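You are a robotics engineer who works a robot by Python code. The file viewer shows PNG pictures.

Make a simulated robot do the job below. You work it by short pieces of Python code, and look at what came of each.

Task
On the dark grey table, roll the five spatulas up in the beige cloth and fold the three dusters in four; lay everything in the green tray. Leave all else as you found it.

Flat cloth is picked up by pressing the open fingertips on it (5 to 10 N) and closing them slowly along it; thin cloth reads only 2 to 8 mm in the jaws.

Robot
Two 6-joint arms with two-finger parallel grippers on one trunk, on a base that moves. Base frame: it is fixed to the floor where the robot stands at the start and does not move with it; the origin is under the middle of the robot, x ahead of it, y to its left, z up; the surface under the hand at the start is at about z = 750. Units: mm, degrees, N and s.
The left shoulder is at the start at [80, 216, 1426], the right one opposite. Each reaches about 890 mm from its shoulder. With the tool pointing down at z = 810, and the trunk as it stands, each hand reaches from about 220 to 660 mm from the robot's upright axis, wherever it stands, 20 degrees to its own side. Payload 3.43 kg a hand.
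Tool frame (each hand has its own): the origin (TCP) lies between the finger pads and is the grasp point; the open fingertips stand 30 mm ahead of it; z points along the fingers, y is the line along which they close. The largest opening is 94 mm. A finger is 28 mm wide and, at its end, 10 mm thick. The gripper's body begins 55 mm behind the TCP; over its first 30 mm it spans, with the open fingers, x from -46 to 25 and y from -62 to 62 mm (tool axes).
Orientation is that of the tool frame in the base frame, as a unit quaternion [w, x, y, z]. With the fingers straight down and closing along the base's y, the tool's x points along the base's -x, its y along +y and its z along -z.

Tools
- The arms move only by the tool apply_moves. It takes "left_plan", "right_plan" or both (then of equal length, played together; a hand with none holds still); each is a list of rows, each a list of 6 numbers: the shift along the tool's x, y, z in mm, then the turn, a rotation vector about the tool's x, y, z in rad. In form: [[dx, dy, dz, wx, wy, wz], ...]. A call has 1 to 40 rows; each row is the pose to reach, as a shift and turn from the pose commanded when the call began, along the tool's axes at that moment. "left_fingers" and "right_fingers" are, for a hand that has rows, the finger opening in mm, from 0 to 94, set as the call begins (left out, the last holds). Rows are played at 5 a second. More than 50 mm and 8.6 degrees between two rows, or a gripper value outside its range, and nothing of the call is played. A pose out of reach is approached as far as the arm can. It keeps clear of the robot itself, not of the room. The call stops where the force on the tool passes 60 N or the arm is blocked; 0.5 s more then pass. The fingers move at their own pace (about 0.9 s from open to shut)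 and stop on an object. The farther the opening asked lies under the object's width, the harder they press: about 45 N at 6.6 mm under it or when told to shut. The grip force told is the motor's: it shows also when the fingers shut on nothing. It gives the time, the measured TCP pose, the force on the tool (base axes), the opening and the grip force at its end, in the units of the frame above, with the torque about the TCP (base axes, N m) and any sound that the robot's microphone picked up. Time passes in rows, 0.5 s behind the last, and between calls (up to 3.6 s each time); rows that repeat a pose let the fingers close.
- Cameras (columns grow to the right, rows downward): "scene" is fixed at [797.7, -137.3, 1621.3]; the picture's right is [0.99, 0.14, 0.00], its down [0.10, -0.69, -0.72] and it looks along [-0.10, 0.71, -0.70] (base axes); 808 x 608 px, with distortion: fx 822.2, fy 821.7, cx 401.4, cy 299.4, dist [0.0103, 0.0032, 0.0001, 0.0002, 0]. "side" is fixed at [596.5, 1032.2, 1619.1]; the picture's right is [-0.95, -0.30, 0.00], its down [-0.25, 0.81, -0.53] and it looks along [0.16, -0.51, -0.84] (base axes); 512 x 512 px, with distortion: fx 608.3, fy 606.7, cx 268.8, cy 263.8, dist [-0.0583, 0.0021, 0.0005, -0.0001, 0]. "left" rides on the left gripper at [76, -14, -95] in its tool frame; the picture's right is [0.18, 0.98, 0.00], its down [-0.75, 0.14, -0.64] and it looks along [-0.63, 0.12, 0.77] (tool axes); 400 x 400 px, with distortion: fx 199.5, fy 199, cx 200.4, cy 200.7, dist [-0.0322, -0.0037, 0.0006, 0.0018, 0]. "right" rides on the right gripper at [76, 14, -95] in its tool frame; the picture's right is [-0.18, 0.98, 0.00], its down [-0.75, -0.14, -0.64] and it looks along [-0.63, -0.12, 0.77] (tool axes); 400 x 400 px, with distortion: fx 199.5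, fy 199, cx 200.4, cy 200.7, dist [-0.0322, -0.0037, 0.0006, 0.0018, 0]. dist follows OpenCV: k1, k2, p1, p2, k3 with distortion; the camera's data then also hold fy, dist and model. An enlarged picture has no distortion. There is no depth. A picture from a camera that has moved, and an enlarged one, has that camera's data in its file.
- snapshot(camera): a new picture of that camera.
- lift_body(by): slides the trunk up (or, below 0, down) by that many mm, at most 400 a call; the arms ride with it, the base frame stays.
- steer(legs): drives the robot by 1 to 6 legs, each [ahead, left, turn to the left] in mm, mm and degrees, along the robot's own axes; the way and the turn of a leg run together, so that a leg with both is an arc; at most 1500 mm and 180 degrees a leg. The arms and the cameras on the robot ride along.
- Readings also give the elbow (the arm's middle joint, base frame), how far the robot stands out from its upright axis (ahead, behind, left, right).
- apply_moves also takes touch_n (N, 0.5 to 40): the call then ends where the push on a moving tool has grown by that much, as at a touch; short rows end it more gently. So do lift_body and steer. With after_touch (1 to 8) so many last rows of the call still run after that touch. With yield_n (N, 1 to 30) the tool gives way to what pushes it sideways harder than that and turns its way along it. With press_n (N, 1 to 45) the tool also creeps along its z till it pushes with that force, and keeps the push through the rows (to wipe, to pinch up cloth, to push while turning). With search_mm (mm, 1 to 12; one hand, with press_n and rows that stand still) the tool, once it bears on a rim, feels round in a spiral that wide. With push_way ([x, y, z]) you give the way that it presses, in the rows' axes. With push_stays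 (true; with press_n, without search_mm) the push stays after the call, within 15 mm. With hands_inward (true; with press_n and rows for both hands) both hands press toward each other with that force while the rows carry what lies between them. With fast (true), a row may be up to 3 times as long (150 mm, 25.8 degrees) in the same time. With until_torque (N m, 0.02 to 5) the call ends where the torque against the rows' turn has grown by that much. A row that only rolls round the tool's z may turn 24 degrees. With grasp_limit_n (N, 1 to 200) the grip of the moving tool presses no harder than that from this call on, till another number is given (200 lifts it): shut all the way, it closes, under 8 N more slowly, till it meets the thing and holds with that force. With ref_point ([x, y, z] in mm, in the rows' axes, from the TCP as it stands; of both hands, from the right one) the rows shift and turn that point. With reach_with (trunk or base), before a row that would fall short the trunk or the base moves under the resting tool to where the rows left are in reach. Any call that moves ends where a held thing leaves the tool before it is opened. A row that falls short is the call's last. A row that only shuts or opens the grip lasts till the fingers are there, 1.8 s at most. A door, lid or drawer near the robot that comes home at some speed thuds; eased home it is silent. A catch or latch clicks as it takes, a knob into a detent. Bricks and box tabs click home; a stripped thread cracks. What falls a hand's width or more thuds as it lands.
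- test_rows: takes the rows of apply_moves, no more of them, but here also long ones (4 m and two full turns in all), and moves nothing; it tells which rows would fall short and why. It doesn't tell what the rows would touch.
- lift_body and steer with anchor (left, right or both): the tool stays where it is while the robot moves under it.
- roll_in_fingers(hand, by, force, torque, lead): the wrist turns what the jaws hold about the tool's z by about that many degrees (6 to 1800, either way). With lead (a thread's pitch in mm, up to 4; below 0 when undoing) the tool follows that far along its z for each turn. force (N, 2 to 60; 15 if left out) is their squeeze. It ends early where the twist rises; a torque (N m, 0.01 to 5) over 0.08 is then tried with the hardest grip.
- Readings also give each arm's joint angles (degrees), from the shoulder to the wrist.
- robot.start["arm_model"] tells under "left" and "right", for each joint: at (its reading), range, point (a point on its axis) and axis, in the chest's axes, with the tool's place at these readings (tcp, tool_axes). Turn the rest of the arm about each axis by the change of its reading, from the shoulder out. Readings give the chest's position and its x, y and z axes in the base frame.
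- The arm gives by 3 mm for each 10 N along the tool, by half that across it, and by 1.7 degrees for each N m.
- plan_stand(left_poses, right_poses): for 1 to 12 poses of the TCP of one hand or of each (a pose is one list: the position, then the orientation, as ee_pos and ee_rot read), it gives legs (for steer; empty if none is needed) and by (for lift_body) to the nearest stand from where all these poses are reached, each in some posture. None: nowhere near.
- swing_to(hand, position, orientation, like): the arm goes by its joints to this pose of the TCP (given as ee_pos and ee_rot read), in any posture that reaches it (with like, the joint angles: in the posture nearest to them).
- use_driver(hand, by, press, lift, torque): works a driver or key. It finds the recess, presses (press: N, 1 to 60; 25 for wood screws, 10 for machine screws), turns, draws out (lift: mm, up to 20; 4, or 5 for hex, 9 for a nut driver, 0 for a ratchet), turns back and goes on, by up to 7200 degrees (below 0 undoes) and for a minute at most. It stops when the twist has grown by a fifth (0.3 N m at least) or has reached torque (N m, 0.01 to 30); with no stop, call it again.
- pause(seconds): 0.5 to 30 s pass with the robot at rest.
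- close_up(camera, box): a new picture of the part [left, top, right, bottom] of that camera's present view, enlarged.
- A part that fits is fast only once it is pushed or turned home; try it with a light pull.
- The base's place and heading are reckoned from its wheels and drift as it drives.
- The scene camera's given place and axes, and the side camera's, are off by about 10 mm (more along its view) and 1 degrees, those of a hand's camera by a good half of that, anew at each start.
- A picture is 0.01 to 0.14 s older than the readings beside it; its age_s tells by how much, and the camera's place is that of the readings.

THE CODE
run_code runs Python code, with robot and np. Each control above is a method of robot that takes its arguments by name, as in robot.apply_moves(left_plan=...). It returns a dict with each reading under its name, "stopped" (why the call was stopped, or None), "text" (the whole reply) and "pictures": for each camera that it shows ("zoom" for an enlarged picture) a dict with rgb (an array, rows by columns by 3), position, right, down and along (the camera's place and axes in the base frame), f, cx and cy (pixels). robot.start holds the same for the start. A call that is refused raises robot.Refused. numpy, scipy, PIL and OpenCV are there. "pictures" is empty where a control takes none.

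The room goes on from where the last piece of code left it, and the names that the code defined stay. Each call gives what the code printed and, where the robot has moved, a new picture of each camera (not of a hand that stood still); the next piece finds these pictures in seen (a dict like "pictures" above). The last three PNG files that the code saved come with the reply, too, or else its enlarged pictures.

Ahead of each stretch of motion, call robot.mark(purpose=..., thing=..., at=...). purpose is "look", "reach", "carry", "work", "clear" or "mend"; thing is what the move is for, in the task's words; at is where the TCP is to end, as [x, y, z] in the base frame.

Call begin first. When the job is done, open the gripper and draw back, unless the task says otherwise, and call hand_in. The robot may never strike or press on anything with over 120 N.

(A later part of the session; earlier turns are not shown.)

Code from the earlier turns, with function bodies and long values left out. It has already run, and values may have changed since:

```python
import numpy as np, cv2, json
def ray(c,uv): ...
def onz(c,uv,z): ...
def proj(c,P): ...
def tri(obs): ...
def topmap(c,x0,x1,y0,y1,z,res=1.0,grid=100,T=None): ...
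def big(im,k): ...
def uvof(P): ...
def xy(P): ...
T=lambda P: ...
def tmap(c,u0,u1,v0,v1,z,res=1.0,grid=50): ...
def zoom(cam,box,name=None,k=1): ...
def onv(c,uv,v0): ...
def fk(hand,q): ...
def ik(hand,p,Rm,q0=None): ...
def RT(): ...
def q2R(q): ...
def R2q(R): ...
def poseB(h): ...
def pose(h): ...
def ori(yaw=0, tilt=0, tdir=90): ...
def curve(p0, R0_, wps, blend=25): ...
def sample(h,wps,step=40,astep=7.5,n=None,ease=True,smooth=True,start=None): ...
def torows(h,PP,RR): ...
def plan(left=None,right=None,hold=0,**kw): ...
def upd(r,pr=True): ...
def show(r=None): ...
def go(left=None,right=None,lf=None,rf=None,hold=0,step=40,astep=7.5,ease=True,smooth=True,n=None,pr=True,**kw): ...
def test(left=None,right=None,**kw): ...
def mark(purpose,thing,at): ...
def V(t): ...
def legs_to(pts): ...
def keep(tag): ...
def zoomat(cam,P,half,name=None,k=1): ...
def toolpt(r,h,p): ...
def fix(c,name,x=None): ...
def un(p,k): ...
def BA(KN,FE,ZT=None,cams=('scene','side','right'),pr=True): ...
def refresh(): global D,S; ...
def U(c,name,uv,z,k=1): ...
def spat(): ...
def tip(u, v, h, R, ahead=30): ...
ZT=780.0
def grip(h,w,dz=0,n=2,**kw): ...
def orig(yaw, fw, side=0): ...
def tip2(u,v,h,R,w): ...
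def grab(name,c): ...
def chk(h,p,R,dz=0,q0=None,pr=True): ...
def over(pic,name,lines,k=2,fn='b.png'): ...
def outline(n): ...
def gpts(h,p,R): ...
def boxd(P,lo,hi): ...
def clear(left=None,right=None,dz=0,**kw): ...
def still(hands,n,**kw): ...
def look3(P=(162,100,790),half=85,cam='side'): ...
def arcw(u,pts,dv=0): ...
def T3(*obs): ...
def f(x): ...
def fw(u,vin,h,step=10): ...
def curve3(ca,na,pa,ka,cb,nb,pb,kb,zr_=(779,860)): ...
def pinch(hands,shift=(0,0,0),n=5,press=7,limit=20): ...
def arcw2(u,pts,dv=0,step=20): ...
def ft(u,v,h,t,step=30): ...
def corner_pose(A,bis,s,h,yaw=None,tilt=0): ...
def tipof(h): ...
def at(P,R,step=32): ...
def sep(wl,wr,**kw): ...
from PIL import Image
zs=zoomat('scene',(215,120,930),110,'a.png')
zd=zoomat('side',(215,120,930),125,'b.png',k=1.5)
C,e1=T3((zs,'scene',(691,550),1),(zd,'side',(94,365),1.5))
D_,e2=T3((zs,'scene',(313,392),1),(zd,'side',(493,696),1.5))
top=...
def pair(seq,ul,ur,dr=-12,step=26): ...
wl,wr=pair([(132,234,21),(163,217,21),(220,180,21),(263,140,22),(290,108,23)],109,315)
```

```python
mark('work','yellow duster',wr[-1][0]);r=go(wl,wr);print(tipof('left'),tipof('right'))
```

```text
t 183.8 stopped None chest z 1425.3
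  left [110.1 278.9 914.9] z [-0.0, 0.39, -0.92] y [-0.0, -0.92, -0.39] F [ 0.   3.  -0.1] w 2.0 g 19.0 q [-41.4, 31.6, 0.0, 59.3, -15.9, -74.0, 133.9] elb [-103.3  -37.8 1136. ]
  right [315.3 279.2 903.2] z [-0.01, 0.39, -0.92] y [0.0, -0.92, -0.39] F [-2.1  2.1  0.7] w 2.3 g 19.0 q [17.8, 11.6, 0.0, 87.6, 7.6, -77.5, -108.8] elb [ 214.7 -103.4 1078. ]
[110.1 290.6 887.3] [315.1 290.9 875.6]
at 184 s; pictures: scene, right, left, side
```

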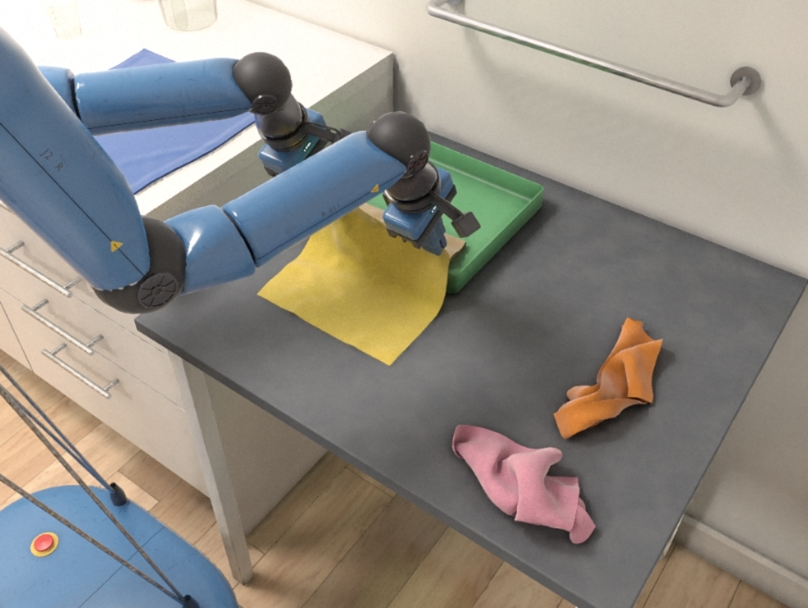

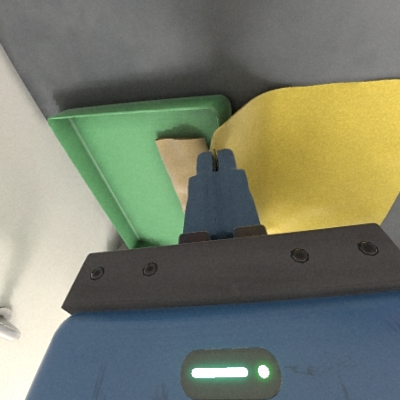

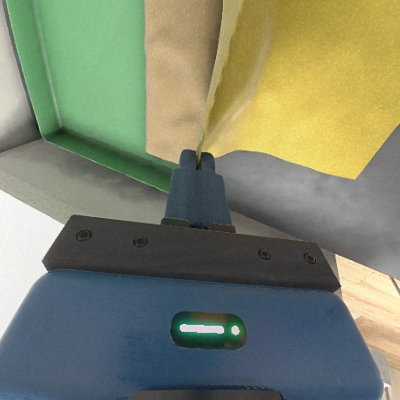

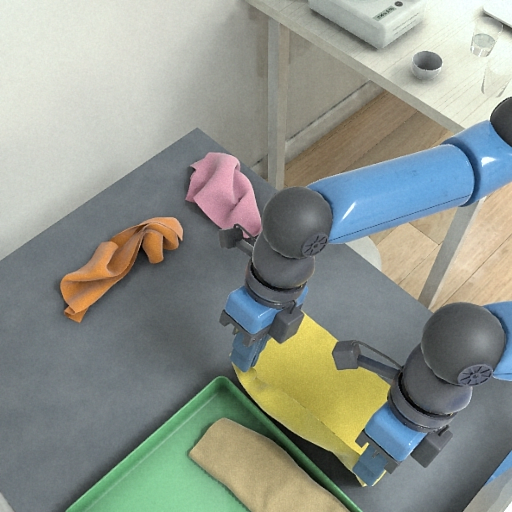

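```python
zs=zoomat('scene',(215,200,810),95,'a.png');zd=zoomat('side',(215,250,850),110,'b.png',k=1.5)
Image.fromarray(tmap(fix(zs,'scene'),60,380,80,320,782,0.4,20)).save('c.png')
```

```text
at 184 s; pictures: a.png, b.png, c.png
```

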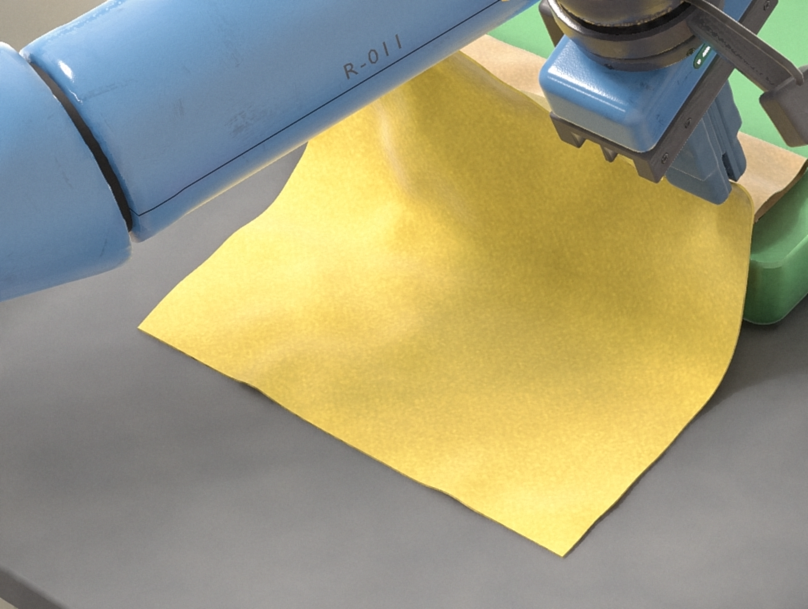

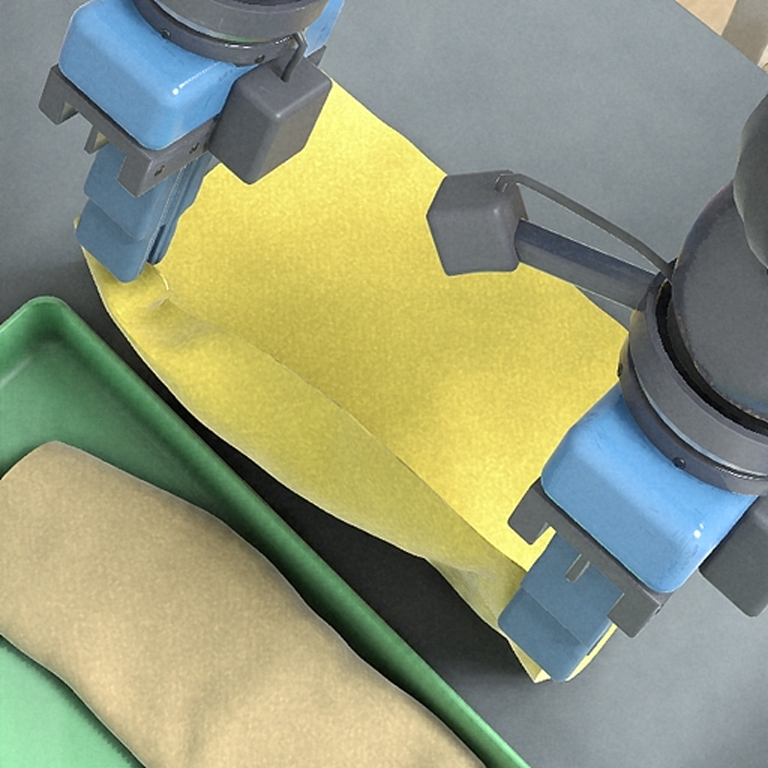

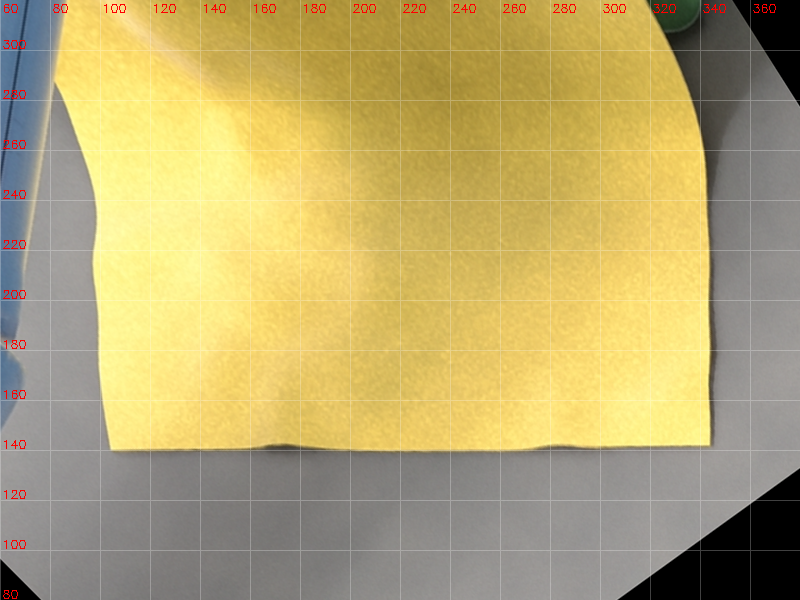

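```python
def pair2(seq,step=28):
    wl=[];wr=[]
    for L,Rr,t in seq:
        R=ori(90,t,90);wl.append(at((L[0],L[1],ZT+L[2]),R,step));wr.append(at((Rr[0],Rr[1],ZT+Rr[2]),R,step))
    return wl,wr
wl,wr=pair2([((112,250,96),(319,255,86),24),((114,200,63),(321,208,57),25),((115,165,34),(322,176,32),25),((115,149,18),(322,160,18),25)])
sep(wl,wr);clear(wl,wr);r=robot.test_rows(**plan(wl,wr));print(r['text'])
```

```text
sep [206. 207. 207. 207. 207. 207. 207. 207.]
{'left ik': 0, 'left j6': -76, 'left j7': 151, 'left table': 62, 'right ik': 0, 'right j6': -77, 'right j7': 121, 'right table': 62, 'arms': 54}
every row is in reach
at 184 s; pictures: scene, side
```

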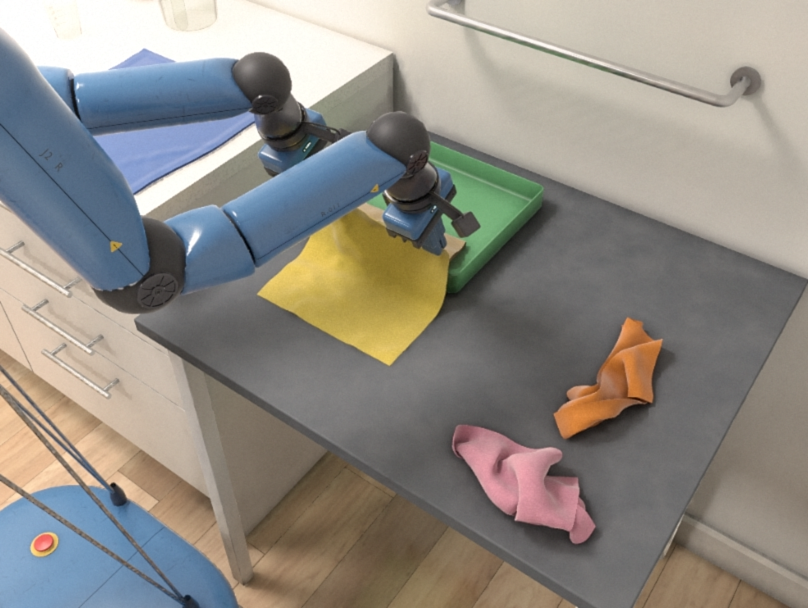

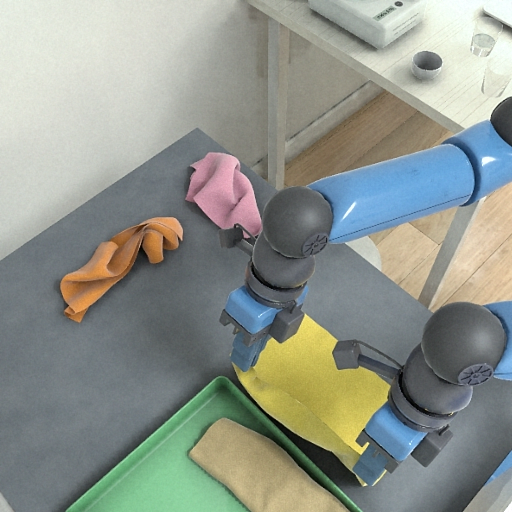

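```python
mark('work','yellow duster',wr[-1][0]);r=go(wl,wr);print(tipof('left'),tipof('right'))
```

```text
t 186.1 stopped None chest z 1425.3
  left [115.2 136.6 825. ] z [0.0, 0.43, -0.9] y [-0.0, -0.9, -0.43] F [0.8 4.2 0.4] w 2.0 g 18.7 q [-54.8, 15.5, 0.0, 67.5, -21.9, -69.3, 150.8] elb [-141.9 -126.8 1086. ]
  right [321.6 147.1 825. ] z [0.01, 0.42, -0.91] y [0.0, -0.91, -0.42] F [-2.3  2.   0.1] w 2.3 g 19.1 q [27.0, -8.0, 0.0, 95.6, 12.3, -65.5, -120.7] elb [ 174.2 -219.8 1061. ]
[115.3 149.4 797.9] [321.7 159.8 797.8]
at 186 s; pictures: scene, right, left, side
```

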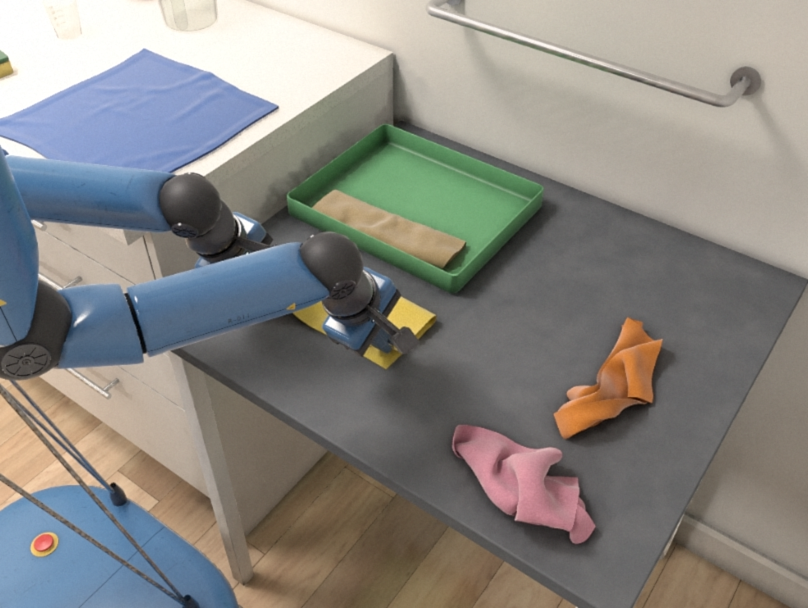

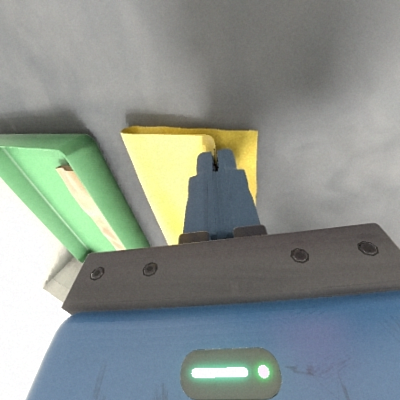

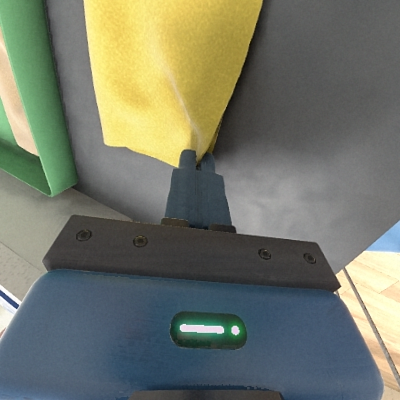

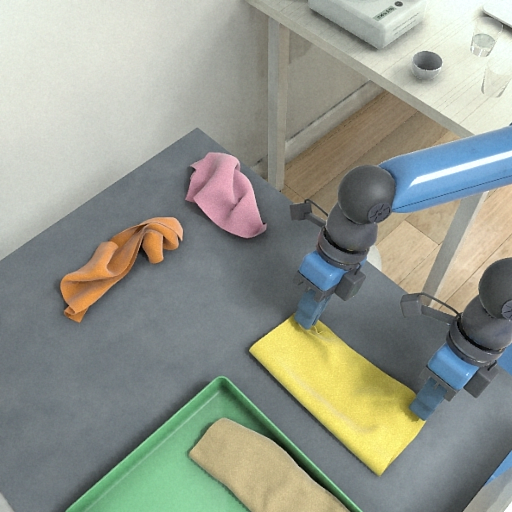

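```python
zs=zoomat('scene',(225,200,790),80,'a.png');zd=zoomat('side',(225,200,790),95,'b.png',k=1.5)
zr=zoom('right',[130,60,310,240]);zl=zoom('left',[110,60,290,240])
Image.fromarray(np.hstack([cv2.resize(zl['rgb'],(600,600)),cv2.resize(zr['rgb'],(600,600))])).save('c.png')
```

```text
at 186 s; pictures: a.png, b.png, c.png
```

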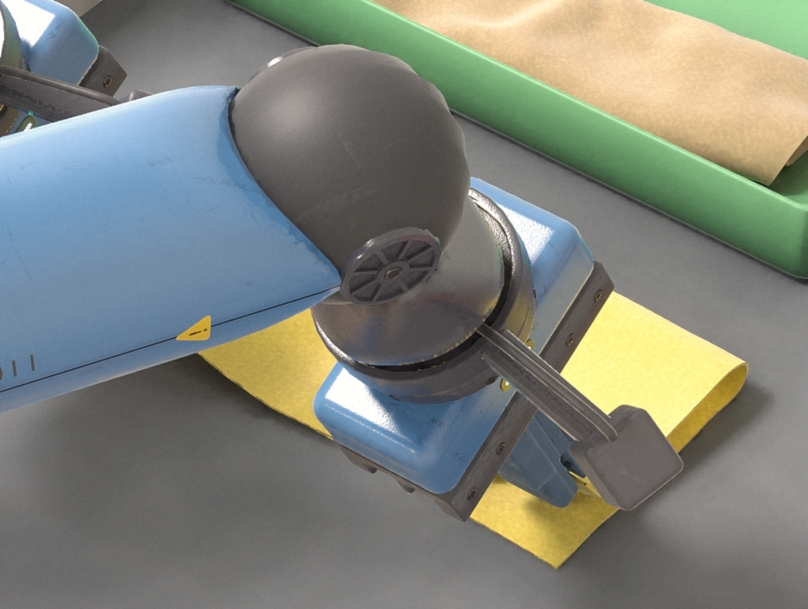

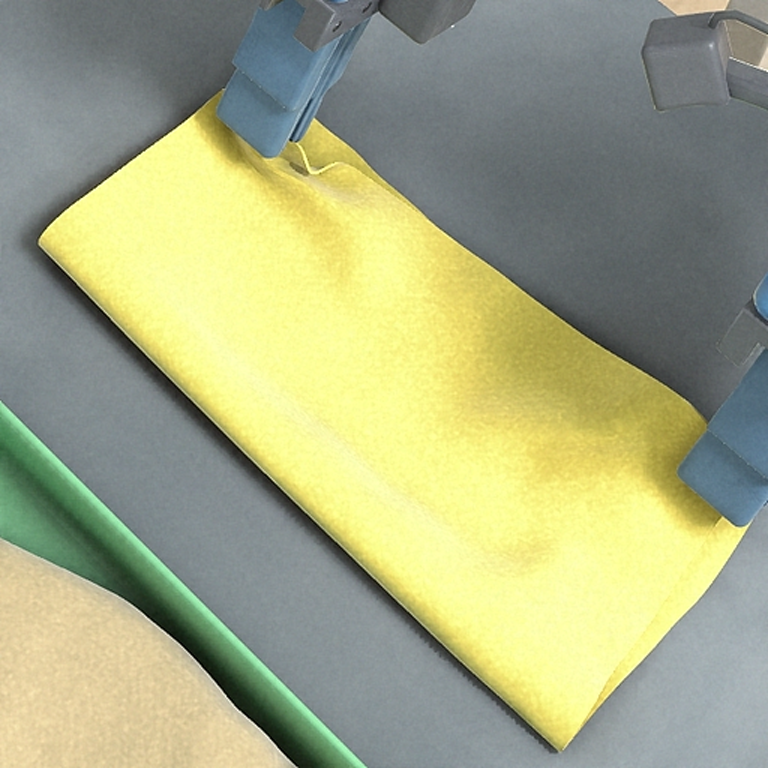

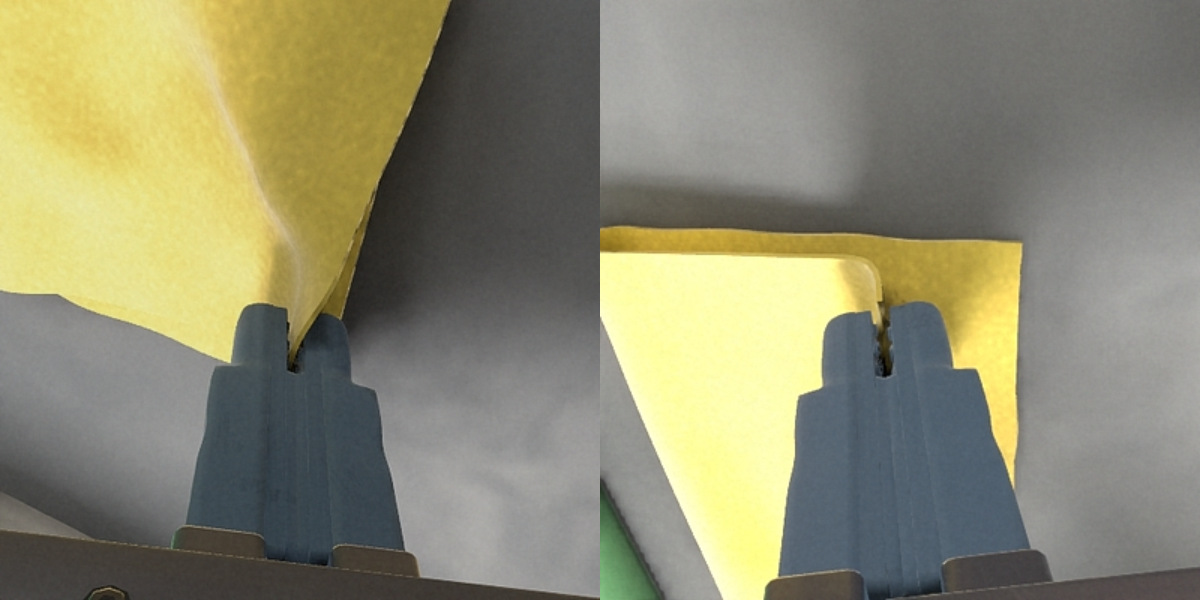

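```python
a=tmap(fix(zd,'side'),70,380,100,290,784,0.4,20);b=tmap(fix(zs,'scene'),70,380,100,290,782,0.4,20)
Image.fromarray(np.vstack([a,b])).save('a.png')
```

```text
at 186 s; pictures: a.png
```

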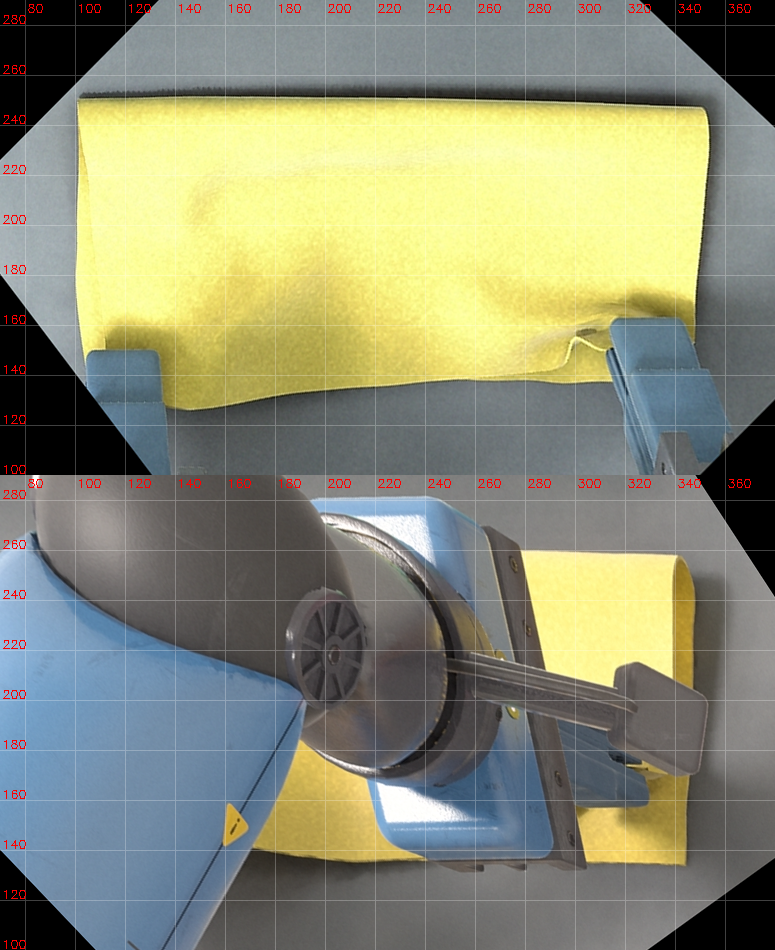

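```python
pl,Rl=pose('left');pr_,Rr=pose('right')
R0=ori(0,0)
wl=[(pl+[0,-2,7],Rl,2.5),(pl+[-4,-2,50],Rl,30),at((10,110,985),ori(110,35,50),40)]
wr=[(pr_+[0,-2,7],Rr,2.5),(pr_+[0,0,50],Rr,30),(tip(223,195,70,R0),R0,40)]
clear(wl,wr);r=robot.test_rows(**plan(wl,wr));print(r['text'])
for h,w in (('left',wl),('right',wr)):
    N=len(plan(wl,wr)['left_plan']);P,R=sample(h,w,n=N);print(h,(P+R[:,:,2]*30).round())
```

```text
{'left ik': 0, 'left j6': -83, 'left j7': 151, 'left table': 62, 'right ik': 0, 'right j6': -99, 'right j7': 121, 'right table': 62, 'arms': 42}
every row is in reach
left [[115. 149. 798.]
 [115. 149. 798.]
 [115. 148. 799.]
 [115. 148. 801.]
 [115. 147. 802.]
 [115. 147. 805.]
 [115. 147. 813.]
 [113. 147. 832.]
 [111. 147. 850.]
 [108. 146. 865.]
 [103. 144. 881.]
 [ 95. 141. 897.]
 [ 84. 137. 913.]
 [ 71. 133. 929.]
 [ 56. 127. 945.]
 [ 39. 121. 961.]
 [ 20. 114. 977.]
 [ 10. 110. 985.]]
right [[322. 159. 798.]
 [322. 158. 800.]
 [322. 158. 803.]
 [322. 158. 819.]
 [322. 160. 848.]
 [322. 161. 848.]
 [320. 162. 849.]
 [317. 164. 849.]
 [313. 166. 850.]
 [307. 168. 850.]
 [300. 170. 850.]
 [292. 173. 850.]
 [282. 176. 850.]
 [271. 180. 850.]
 [259. 183. 850.]
 [245. 188. 850.]
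 [231. 192. 850.]
 [223. 195. 850.]]
at 186 s; pictures: scene, side
```

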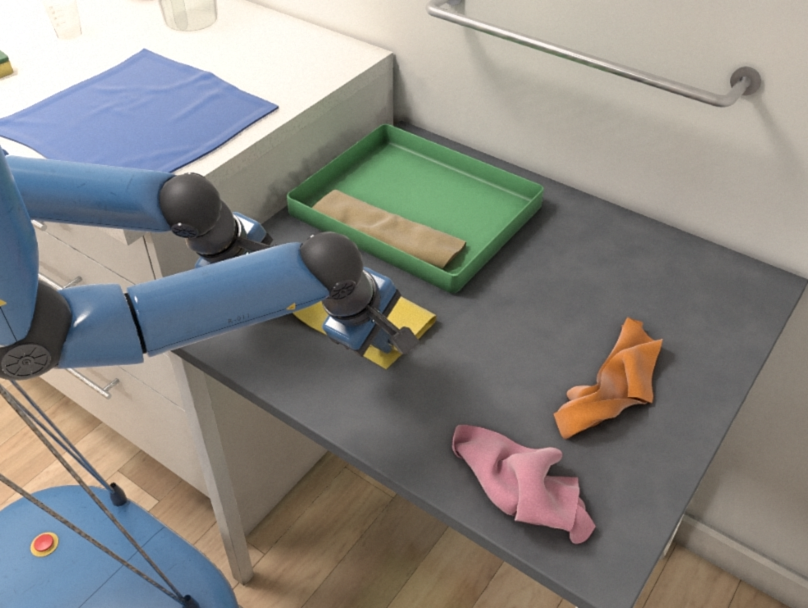

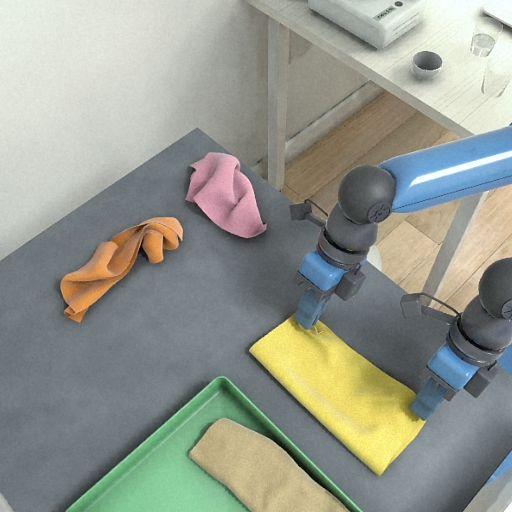

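```python
wl=[(pl+[0,-2,7],Rl,2.0),(pl+[-6,-2,55],Rl,28)]
wr=[(pr_+[0,-2,7],Rr,2.0),(pr_+[-4,0,55],Rr,28)]
mark('clear','yellow duster',wr[-1][0]);r=go(wl,wr,lf=52,rf=52)
zs=zoomat('scene',(225,200,790),80,'a.png');zd=zoomat('side',(225,200,790),95,'b.png',k=1.5)
```

```text
t 188.7 stopped None chest z 1425.3
  left [108.9 134.4 879.9] z [0.0, 0.42, -0.91] y [-0.0, -0.91, -0.42] F [ 0.6  3.5 -0.7] w 52.1 g 0.1 q [-54.5, 13.0, 0.0, 80.9, -20.6, -79.5, 146.4] elb [-154.5 -135.  1081. ]
  right [317.5 147.4 880.3] z [0.01, 0.42, -0.91] y [0.0, -0.91, -0.42] F [-1.5  1.1 -0.2] w 51.5 g 0.0 q [26.3, -8.8, 0.0, 106.3, 11.2, -75.1, -117.8] elb [ 171.3 -224.8 1062. ]
at 189 s; pictures: scene, right, left, side, a.png, b.png
```

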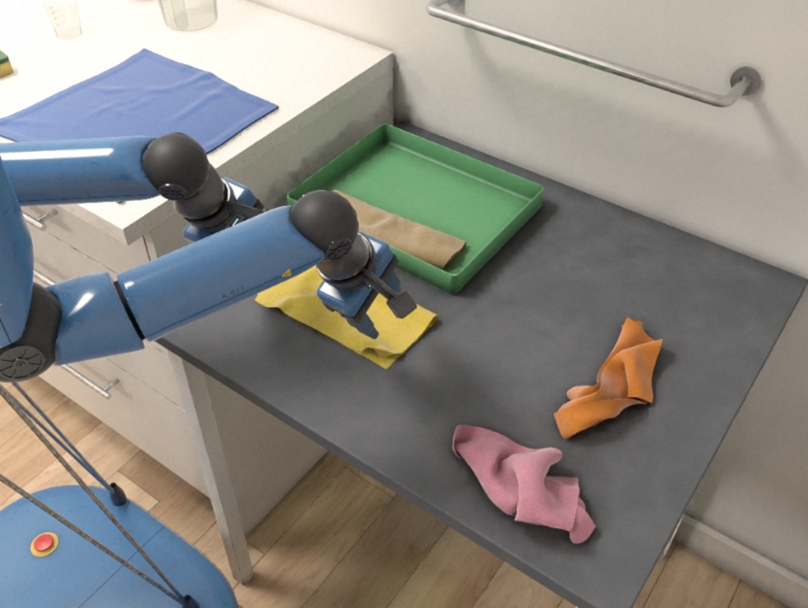

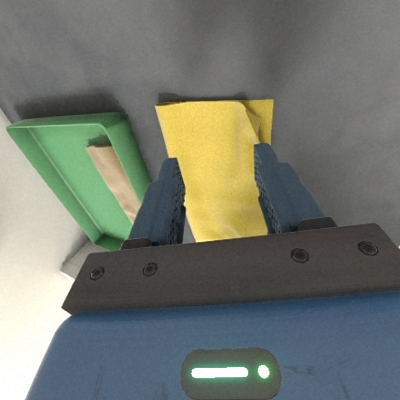

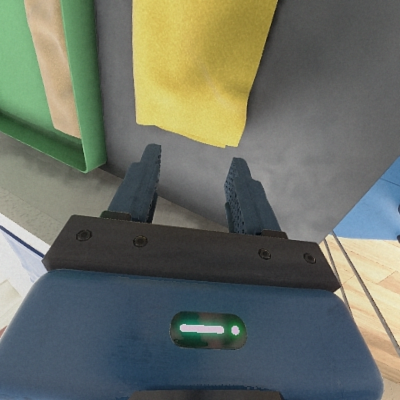

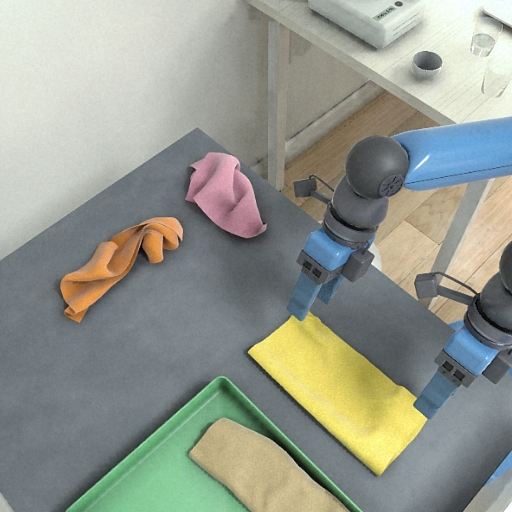

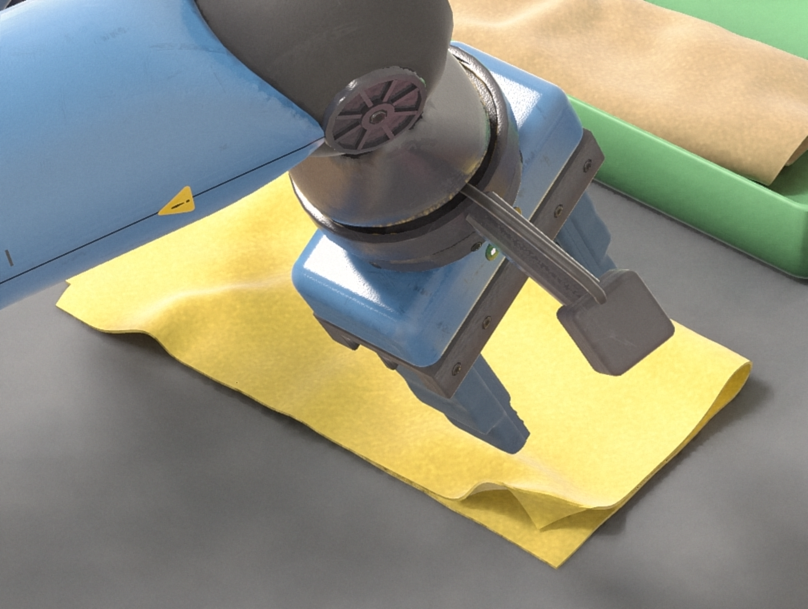

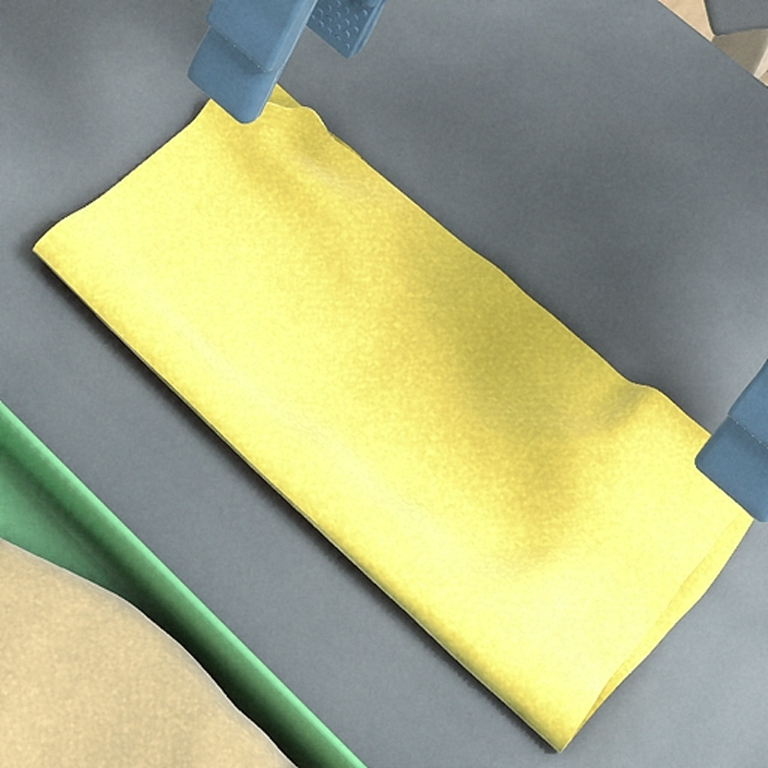

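```python
Image.fromarray(tmap(fix(zd,'side'),70,380,100,290,786,0.4,20)).save('a.png')
R0=ori(0,0)
wl=[at((5,105,985),ori(110,35,50),30)]
wr=[(tip(240,190,60,ori(15,4)),ori(15,4),40),(tip(224,196,30,R0),R0,25),(tip(224,196,9,R0),R0,15)]
clear(wl,wr);r=robot.test_rows(**plan(wl,wr));print(r['text'])
# reach into the tray
for (u,v,h,R) in [(74,515,115,ori(90,35,90)),(74,405,20,ori(90,40,90)),(276,515,115,ori(-90,35,90)),(175,570,115,ori(90,40,90)),(175,470,20,ori(90,45,90))]:
    for dz in (0,-100):
        chk('right',at((u,v,ZT+h),R)[0],R,dz)
```

```text
{'left ik': 0, 'left j6': -83, 'left j7': 150, 'left table': 121, 'left counter': 54, 'right ik': 0, 'right j6': -94, 'right j7': 112, 'right table': 81, 'arms': 59}
every row is in reach
right err 2.0 q [-11.  55.   0.  12. -11. -33. -72.] elbow [ 124.  104. 1246.] wrist [  75.  378. 1088.]
right err 0.0 q [-11.  44.   0.  53.  -7. -62. -78.] elbow [ 131.   66. 1089.] wrist [  74.  380. 1088.]
right err 0.0 q [-14.  24.   0.  49. -15. -34. -68.] elbow [ 140.  -31. 1109.] wrist [ 74. 254. 980.]
right err 0.0 q [-14.  19.   0.  75. -10. -55. -74.] elbow [146. -57. 995.] wrist [ 74. 254. 980.]
right err 6.6 q [   9.   59.    0.    2. -164.   27. -112.] elbow [ 237.  118. 1272.] wrist [ 281.  375. 1086.]
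right err 36.2 q [  10.   68.    0.    2. -164.   42. -112.] elbow [ 246.  137. 1226.] wrist [ 300.  418. 1084.]
right err 32.0 q [ -1.  54.   0.  12.  -1. -24. -89.] elbow [ 178.  108. 1244.] wrist [ 175.  385. 1084.]
right err 0.0 q [ -1.  53.   0.  32.  -0. -45. -89.] elbow [ 178.  106. 1139.] wrist [ 175.  419. 1075.]
right err 3.2 q [ -1.  42.   0.  12.  -3. -10. -87.] elbow [ 178.   63. 1182.] wrist [175. 301. 968.]
right err 0.0 q [ -1.  27.   0.  61.  -1. -42. -89.] elbow [ 178.  -12. 1018.] wrist [175. 304. 966.]
at 189 s; pictures: scene, side, a.png
```

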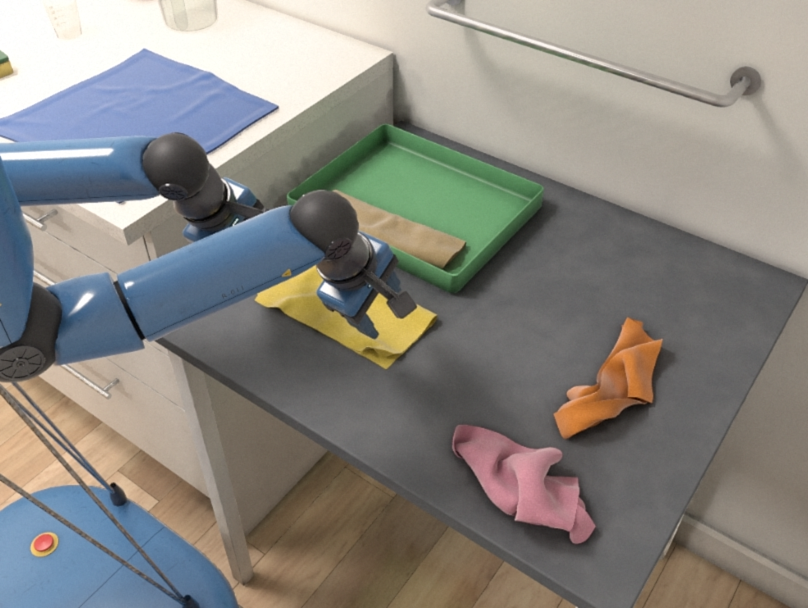

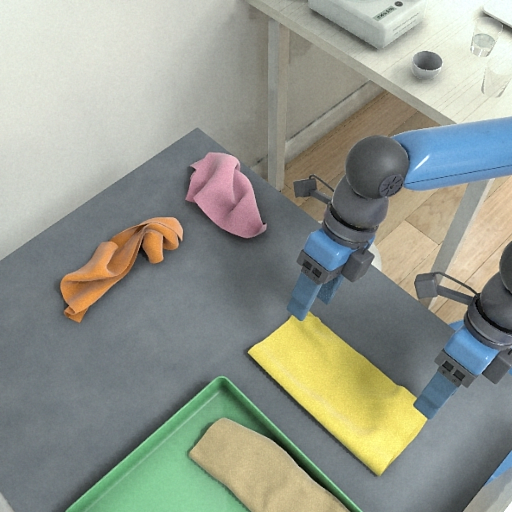

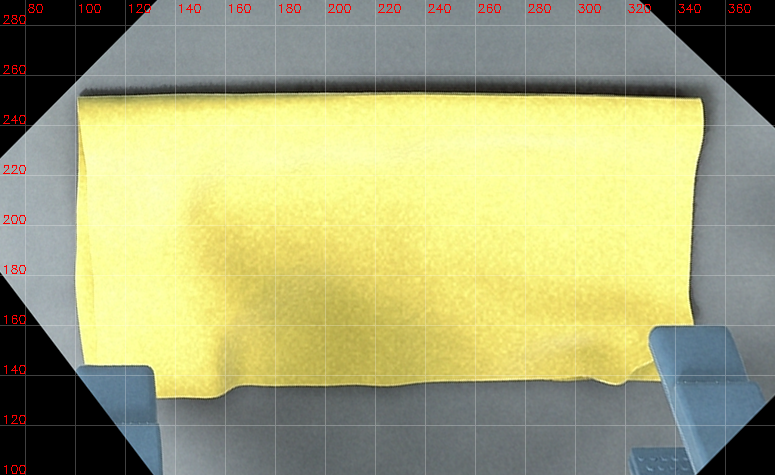

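```python
mark('reach','yellow duster',wr[-1][0]);r=go(wl,wr,rf=42,lf=38)
r=still(('right',),3,press_n=7)
zr=zoom('right',[110,40,330,260],'a.png',2);zs0=zoomat('scene',(225,200,790),80,'b.png');zd0=zoomat('side',(225,200,790),95,'c.png',k=1.5)
```

```text
t 192.2 stopped None chest z 1425.3
  left [  -5.6   92.1 1010. ] z [0.37, 0.44, -0.82] y [0.4, -0.87, -0.28] F [ 1.6  1.7 -0.3] w 37.3 g 0.1 q [-39.1, -10.9, 0.0, 128.8, 0.1, -83.0, 150.2] elb [-271.8 -226.6 1063. ]
  right [224.1 196.  819.5] z [-0.0, 0.0, -1.0] y [-1.0, -0.0, 0.0] F [-1.7  0.6  0.9] w 43.6 g 0.1 q [5.6, 8.3, 0.0, 79.7, 0.2, -88.0, -6.4] elb [ 189.9 -118.4 1072. ]
t 193.5 stopped None chest z 1425.4
  left [  -5.3   91.9 1009.9] z [0.37, 0.44, -0.82] y [0.4, -0.87, -0.28] F [ 1.5  1.6 -0.4] w 37.3 g 0.1 q [-39.2, -10.9, 0.0, 128.7, 0.0, -83.0, 150.2] elb [-271.8 -226.6 1063. ]
  right [224.2 196.4 812.4] z [-0.0, 0.0, -1.0] y [-1.0, 0.01, 0.0] F [-1.   1.3  2.3] w 40.6 g 0.4 q [5.6, 8.6, 0.0, 78.0, 0.2, -86.6, -6.0] elb [ 190.3 -117.  1073. ]
at 194 s; pictures: scene, right, left, side, a.png, b.png, c.png
```

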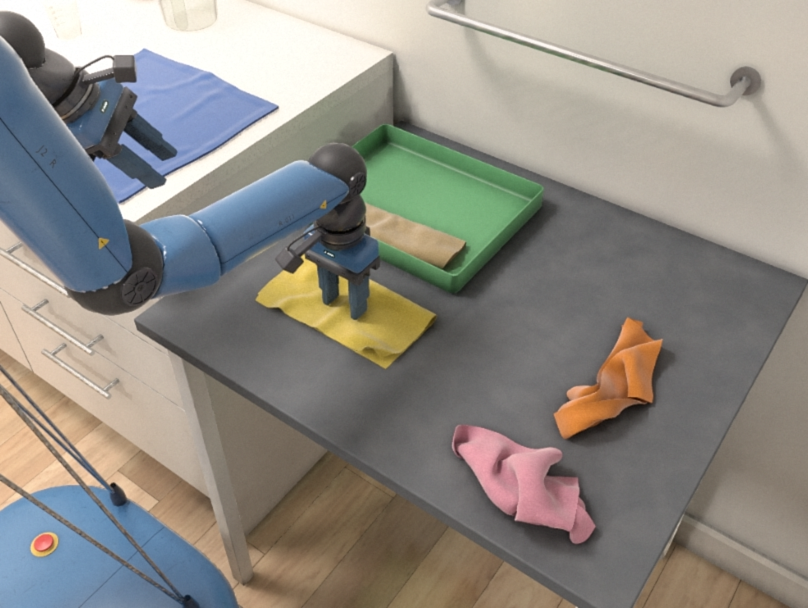

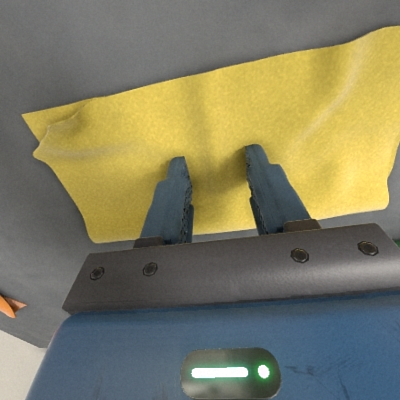

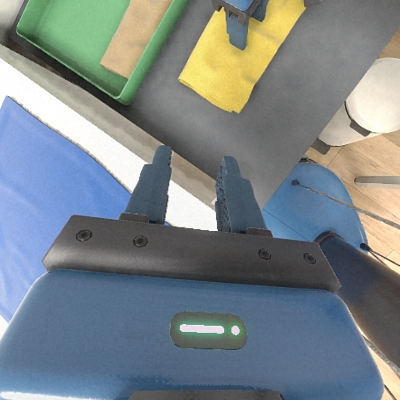

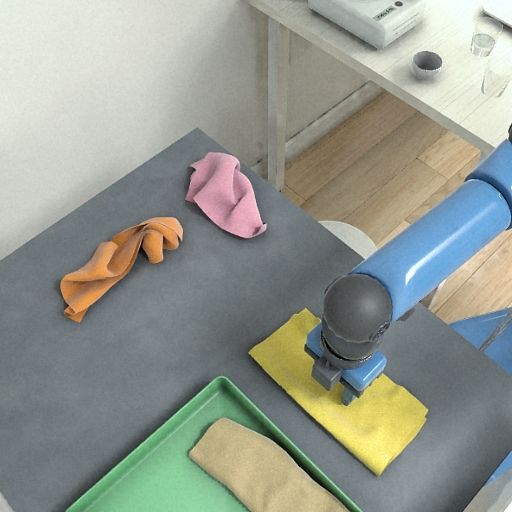

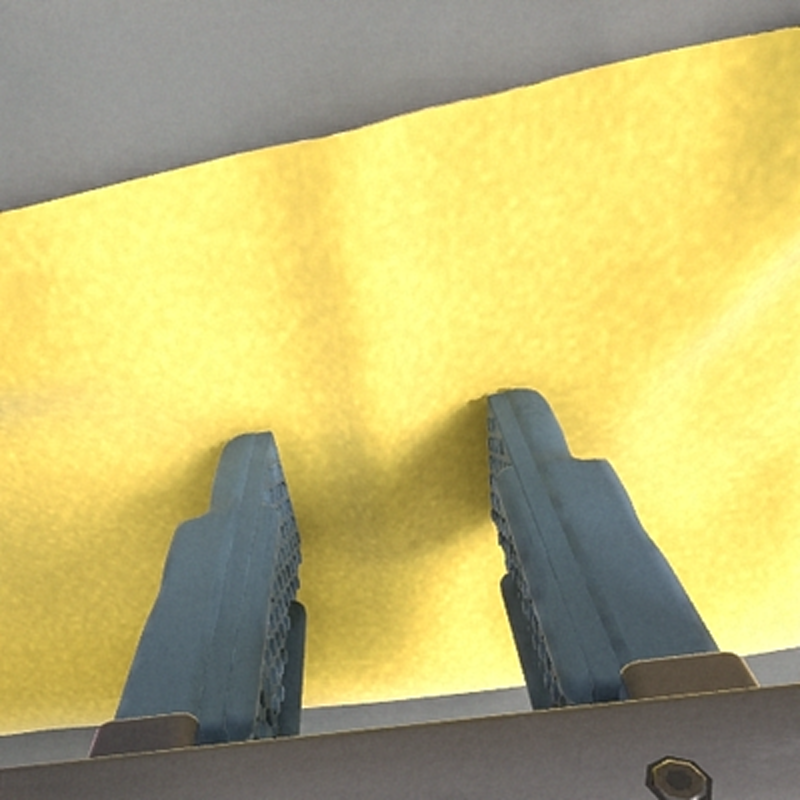

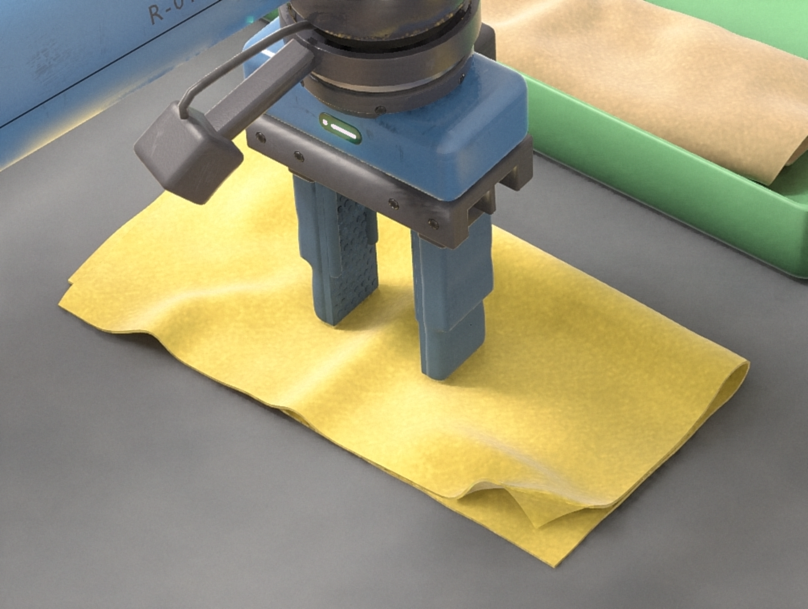

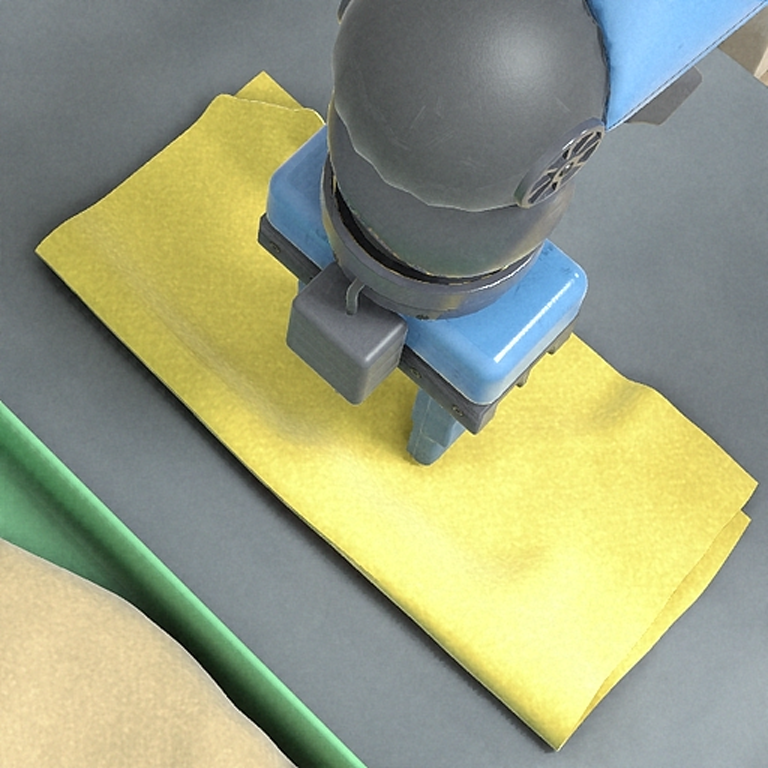

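```python
mark('work','yellow duster',pose('right')[0]);r=pinch(['right'],n=6,press=8)
zr=zoom('right',[110,40,330,260],'a.png',2);zs=zoomat('scene',(225,200,790),80,'b.png');zd=zoomat('side',(225,200,790),95,'c.png',k=1.5)
```

```text
t 196.9 stopped None chest z 1425.3
  left [  -5.6   91.3 1010.1] z [0.37, 0.44, -0.82] y [0.4, -0.87, -0.28] F [ 1.5  1.5 -0.5] w 37.3 g 0.0 q [-39.2, -10.9, 0.0, 128.7, 0.0, -83.0, 150.2] elb [-271.8 -226.6 1063. ]
  right [224.1 196.4 812. ] z [-0.0, -0.0, -1.0] y [-1.0, 0.01, 0.0] F [-1.3 -1.   7.9] w 2.3 g 19.1 q [5.6, 8.8, 0.0, 77.7, 0.1, -86.6, -5.9] elb [ 190.6 -115.7 1073. ]
at 197 s; pictures: scene, right, side, a.png, b.png, c.png
```

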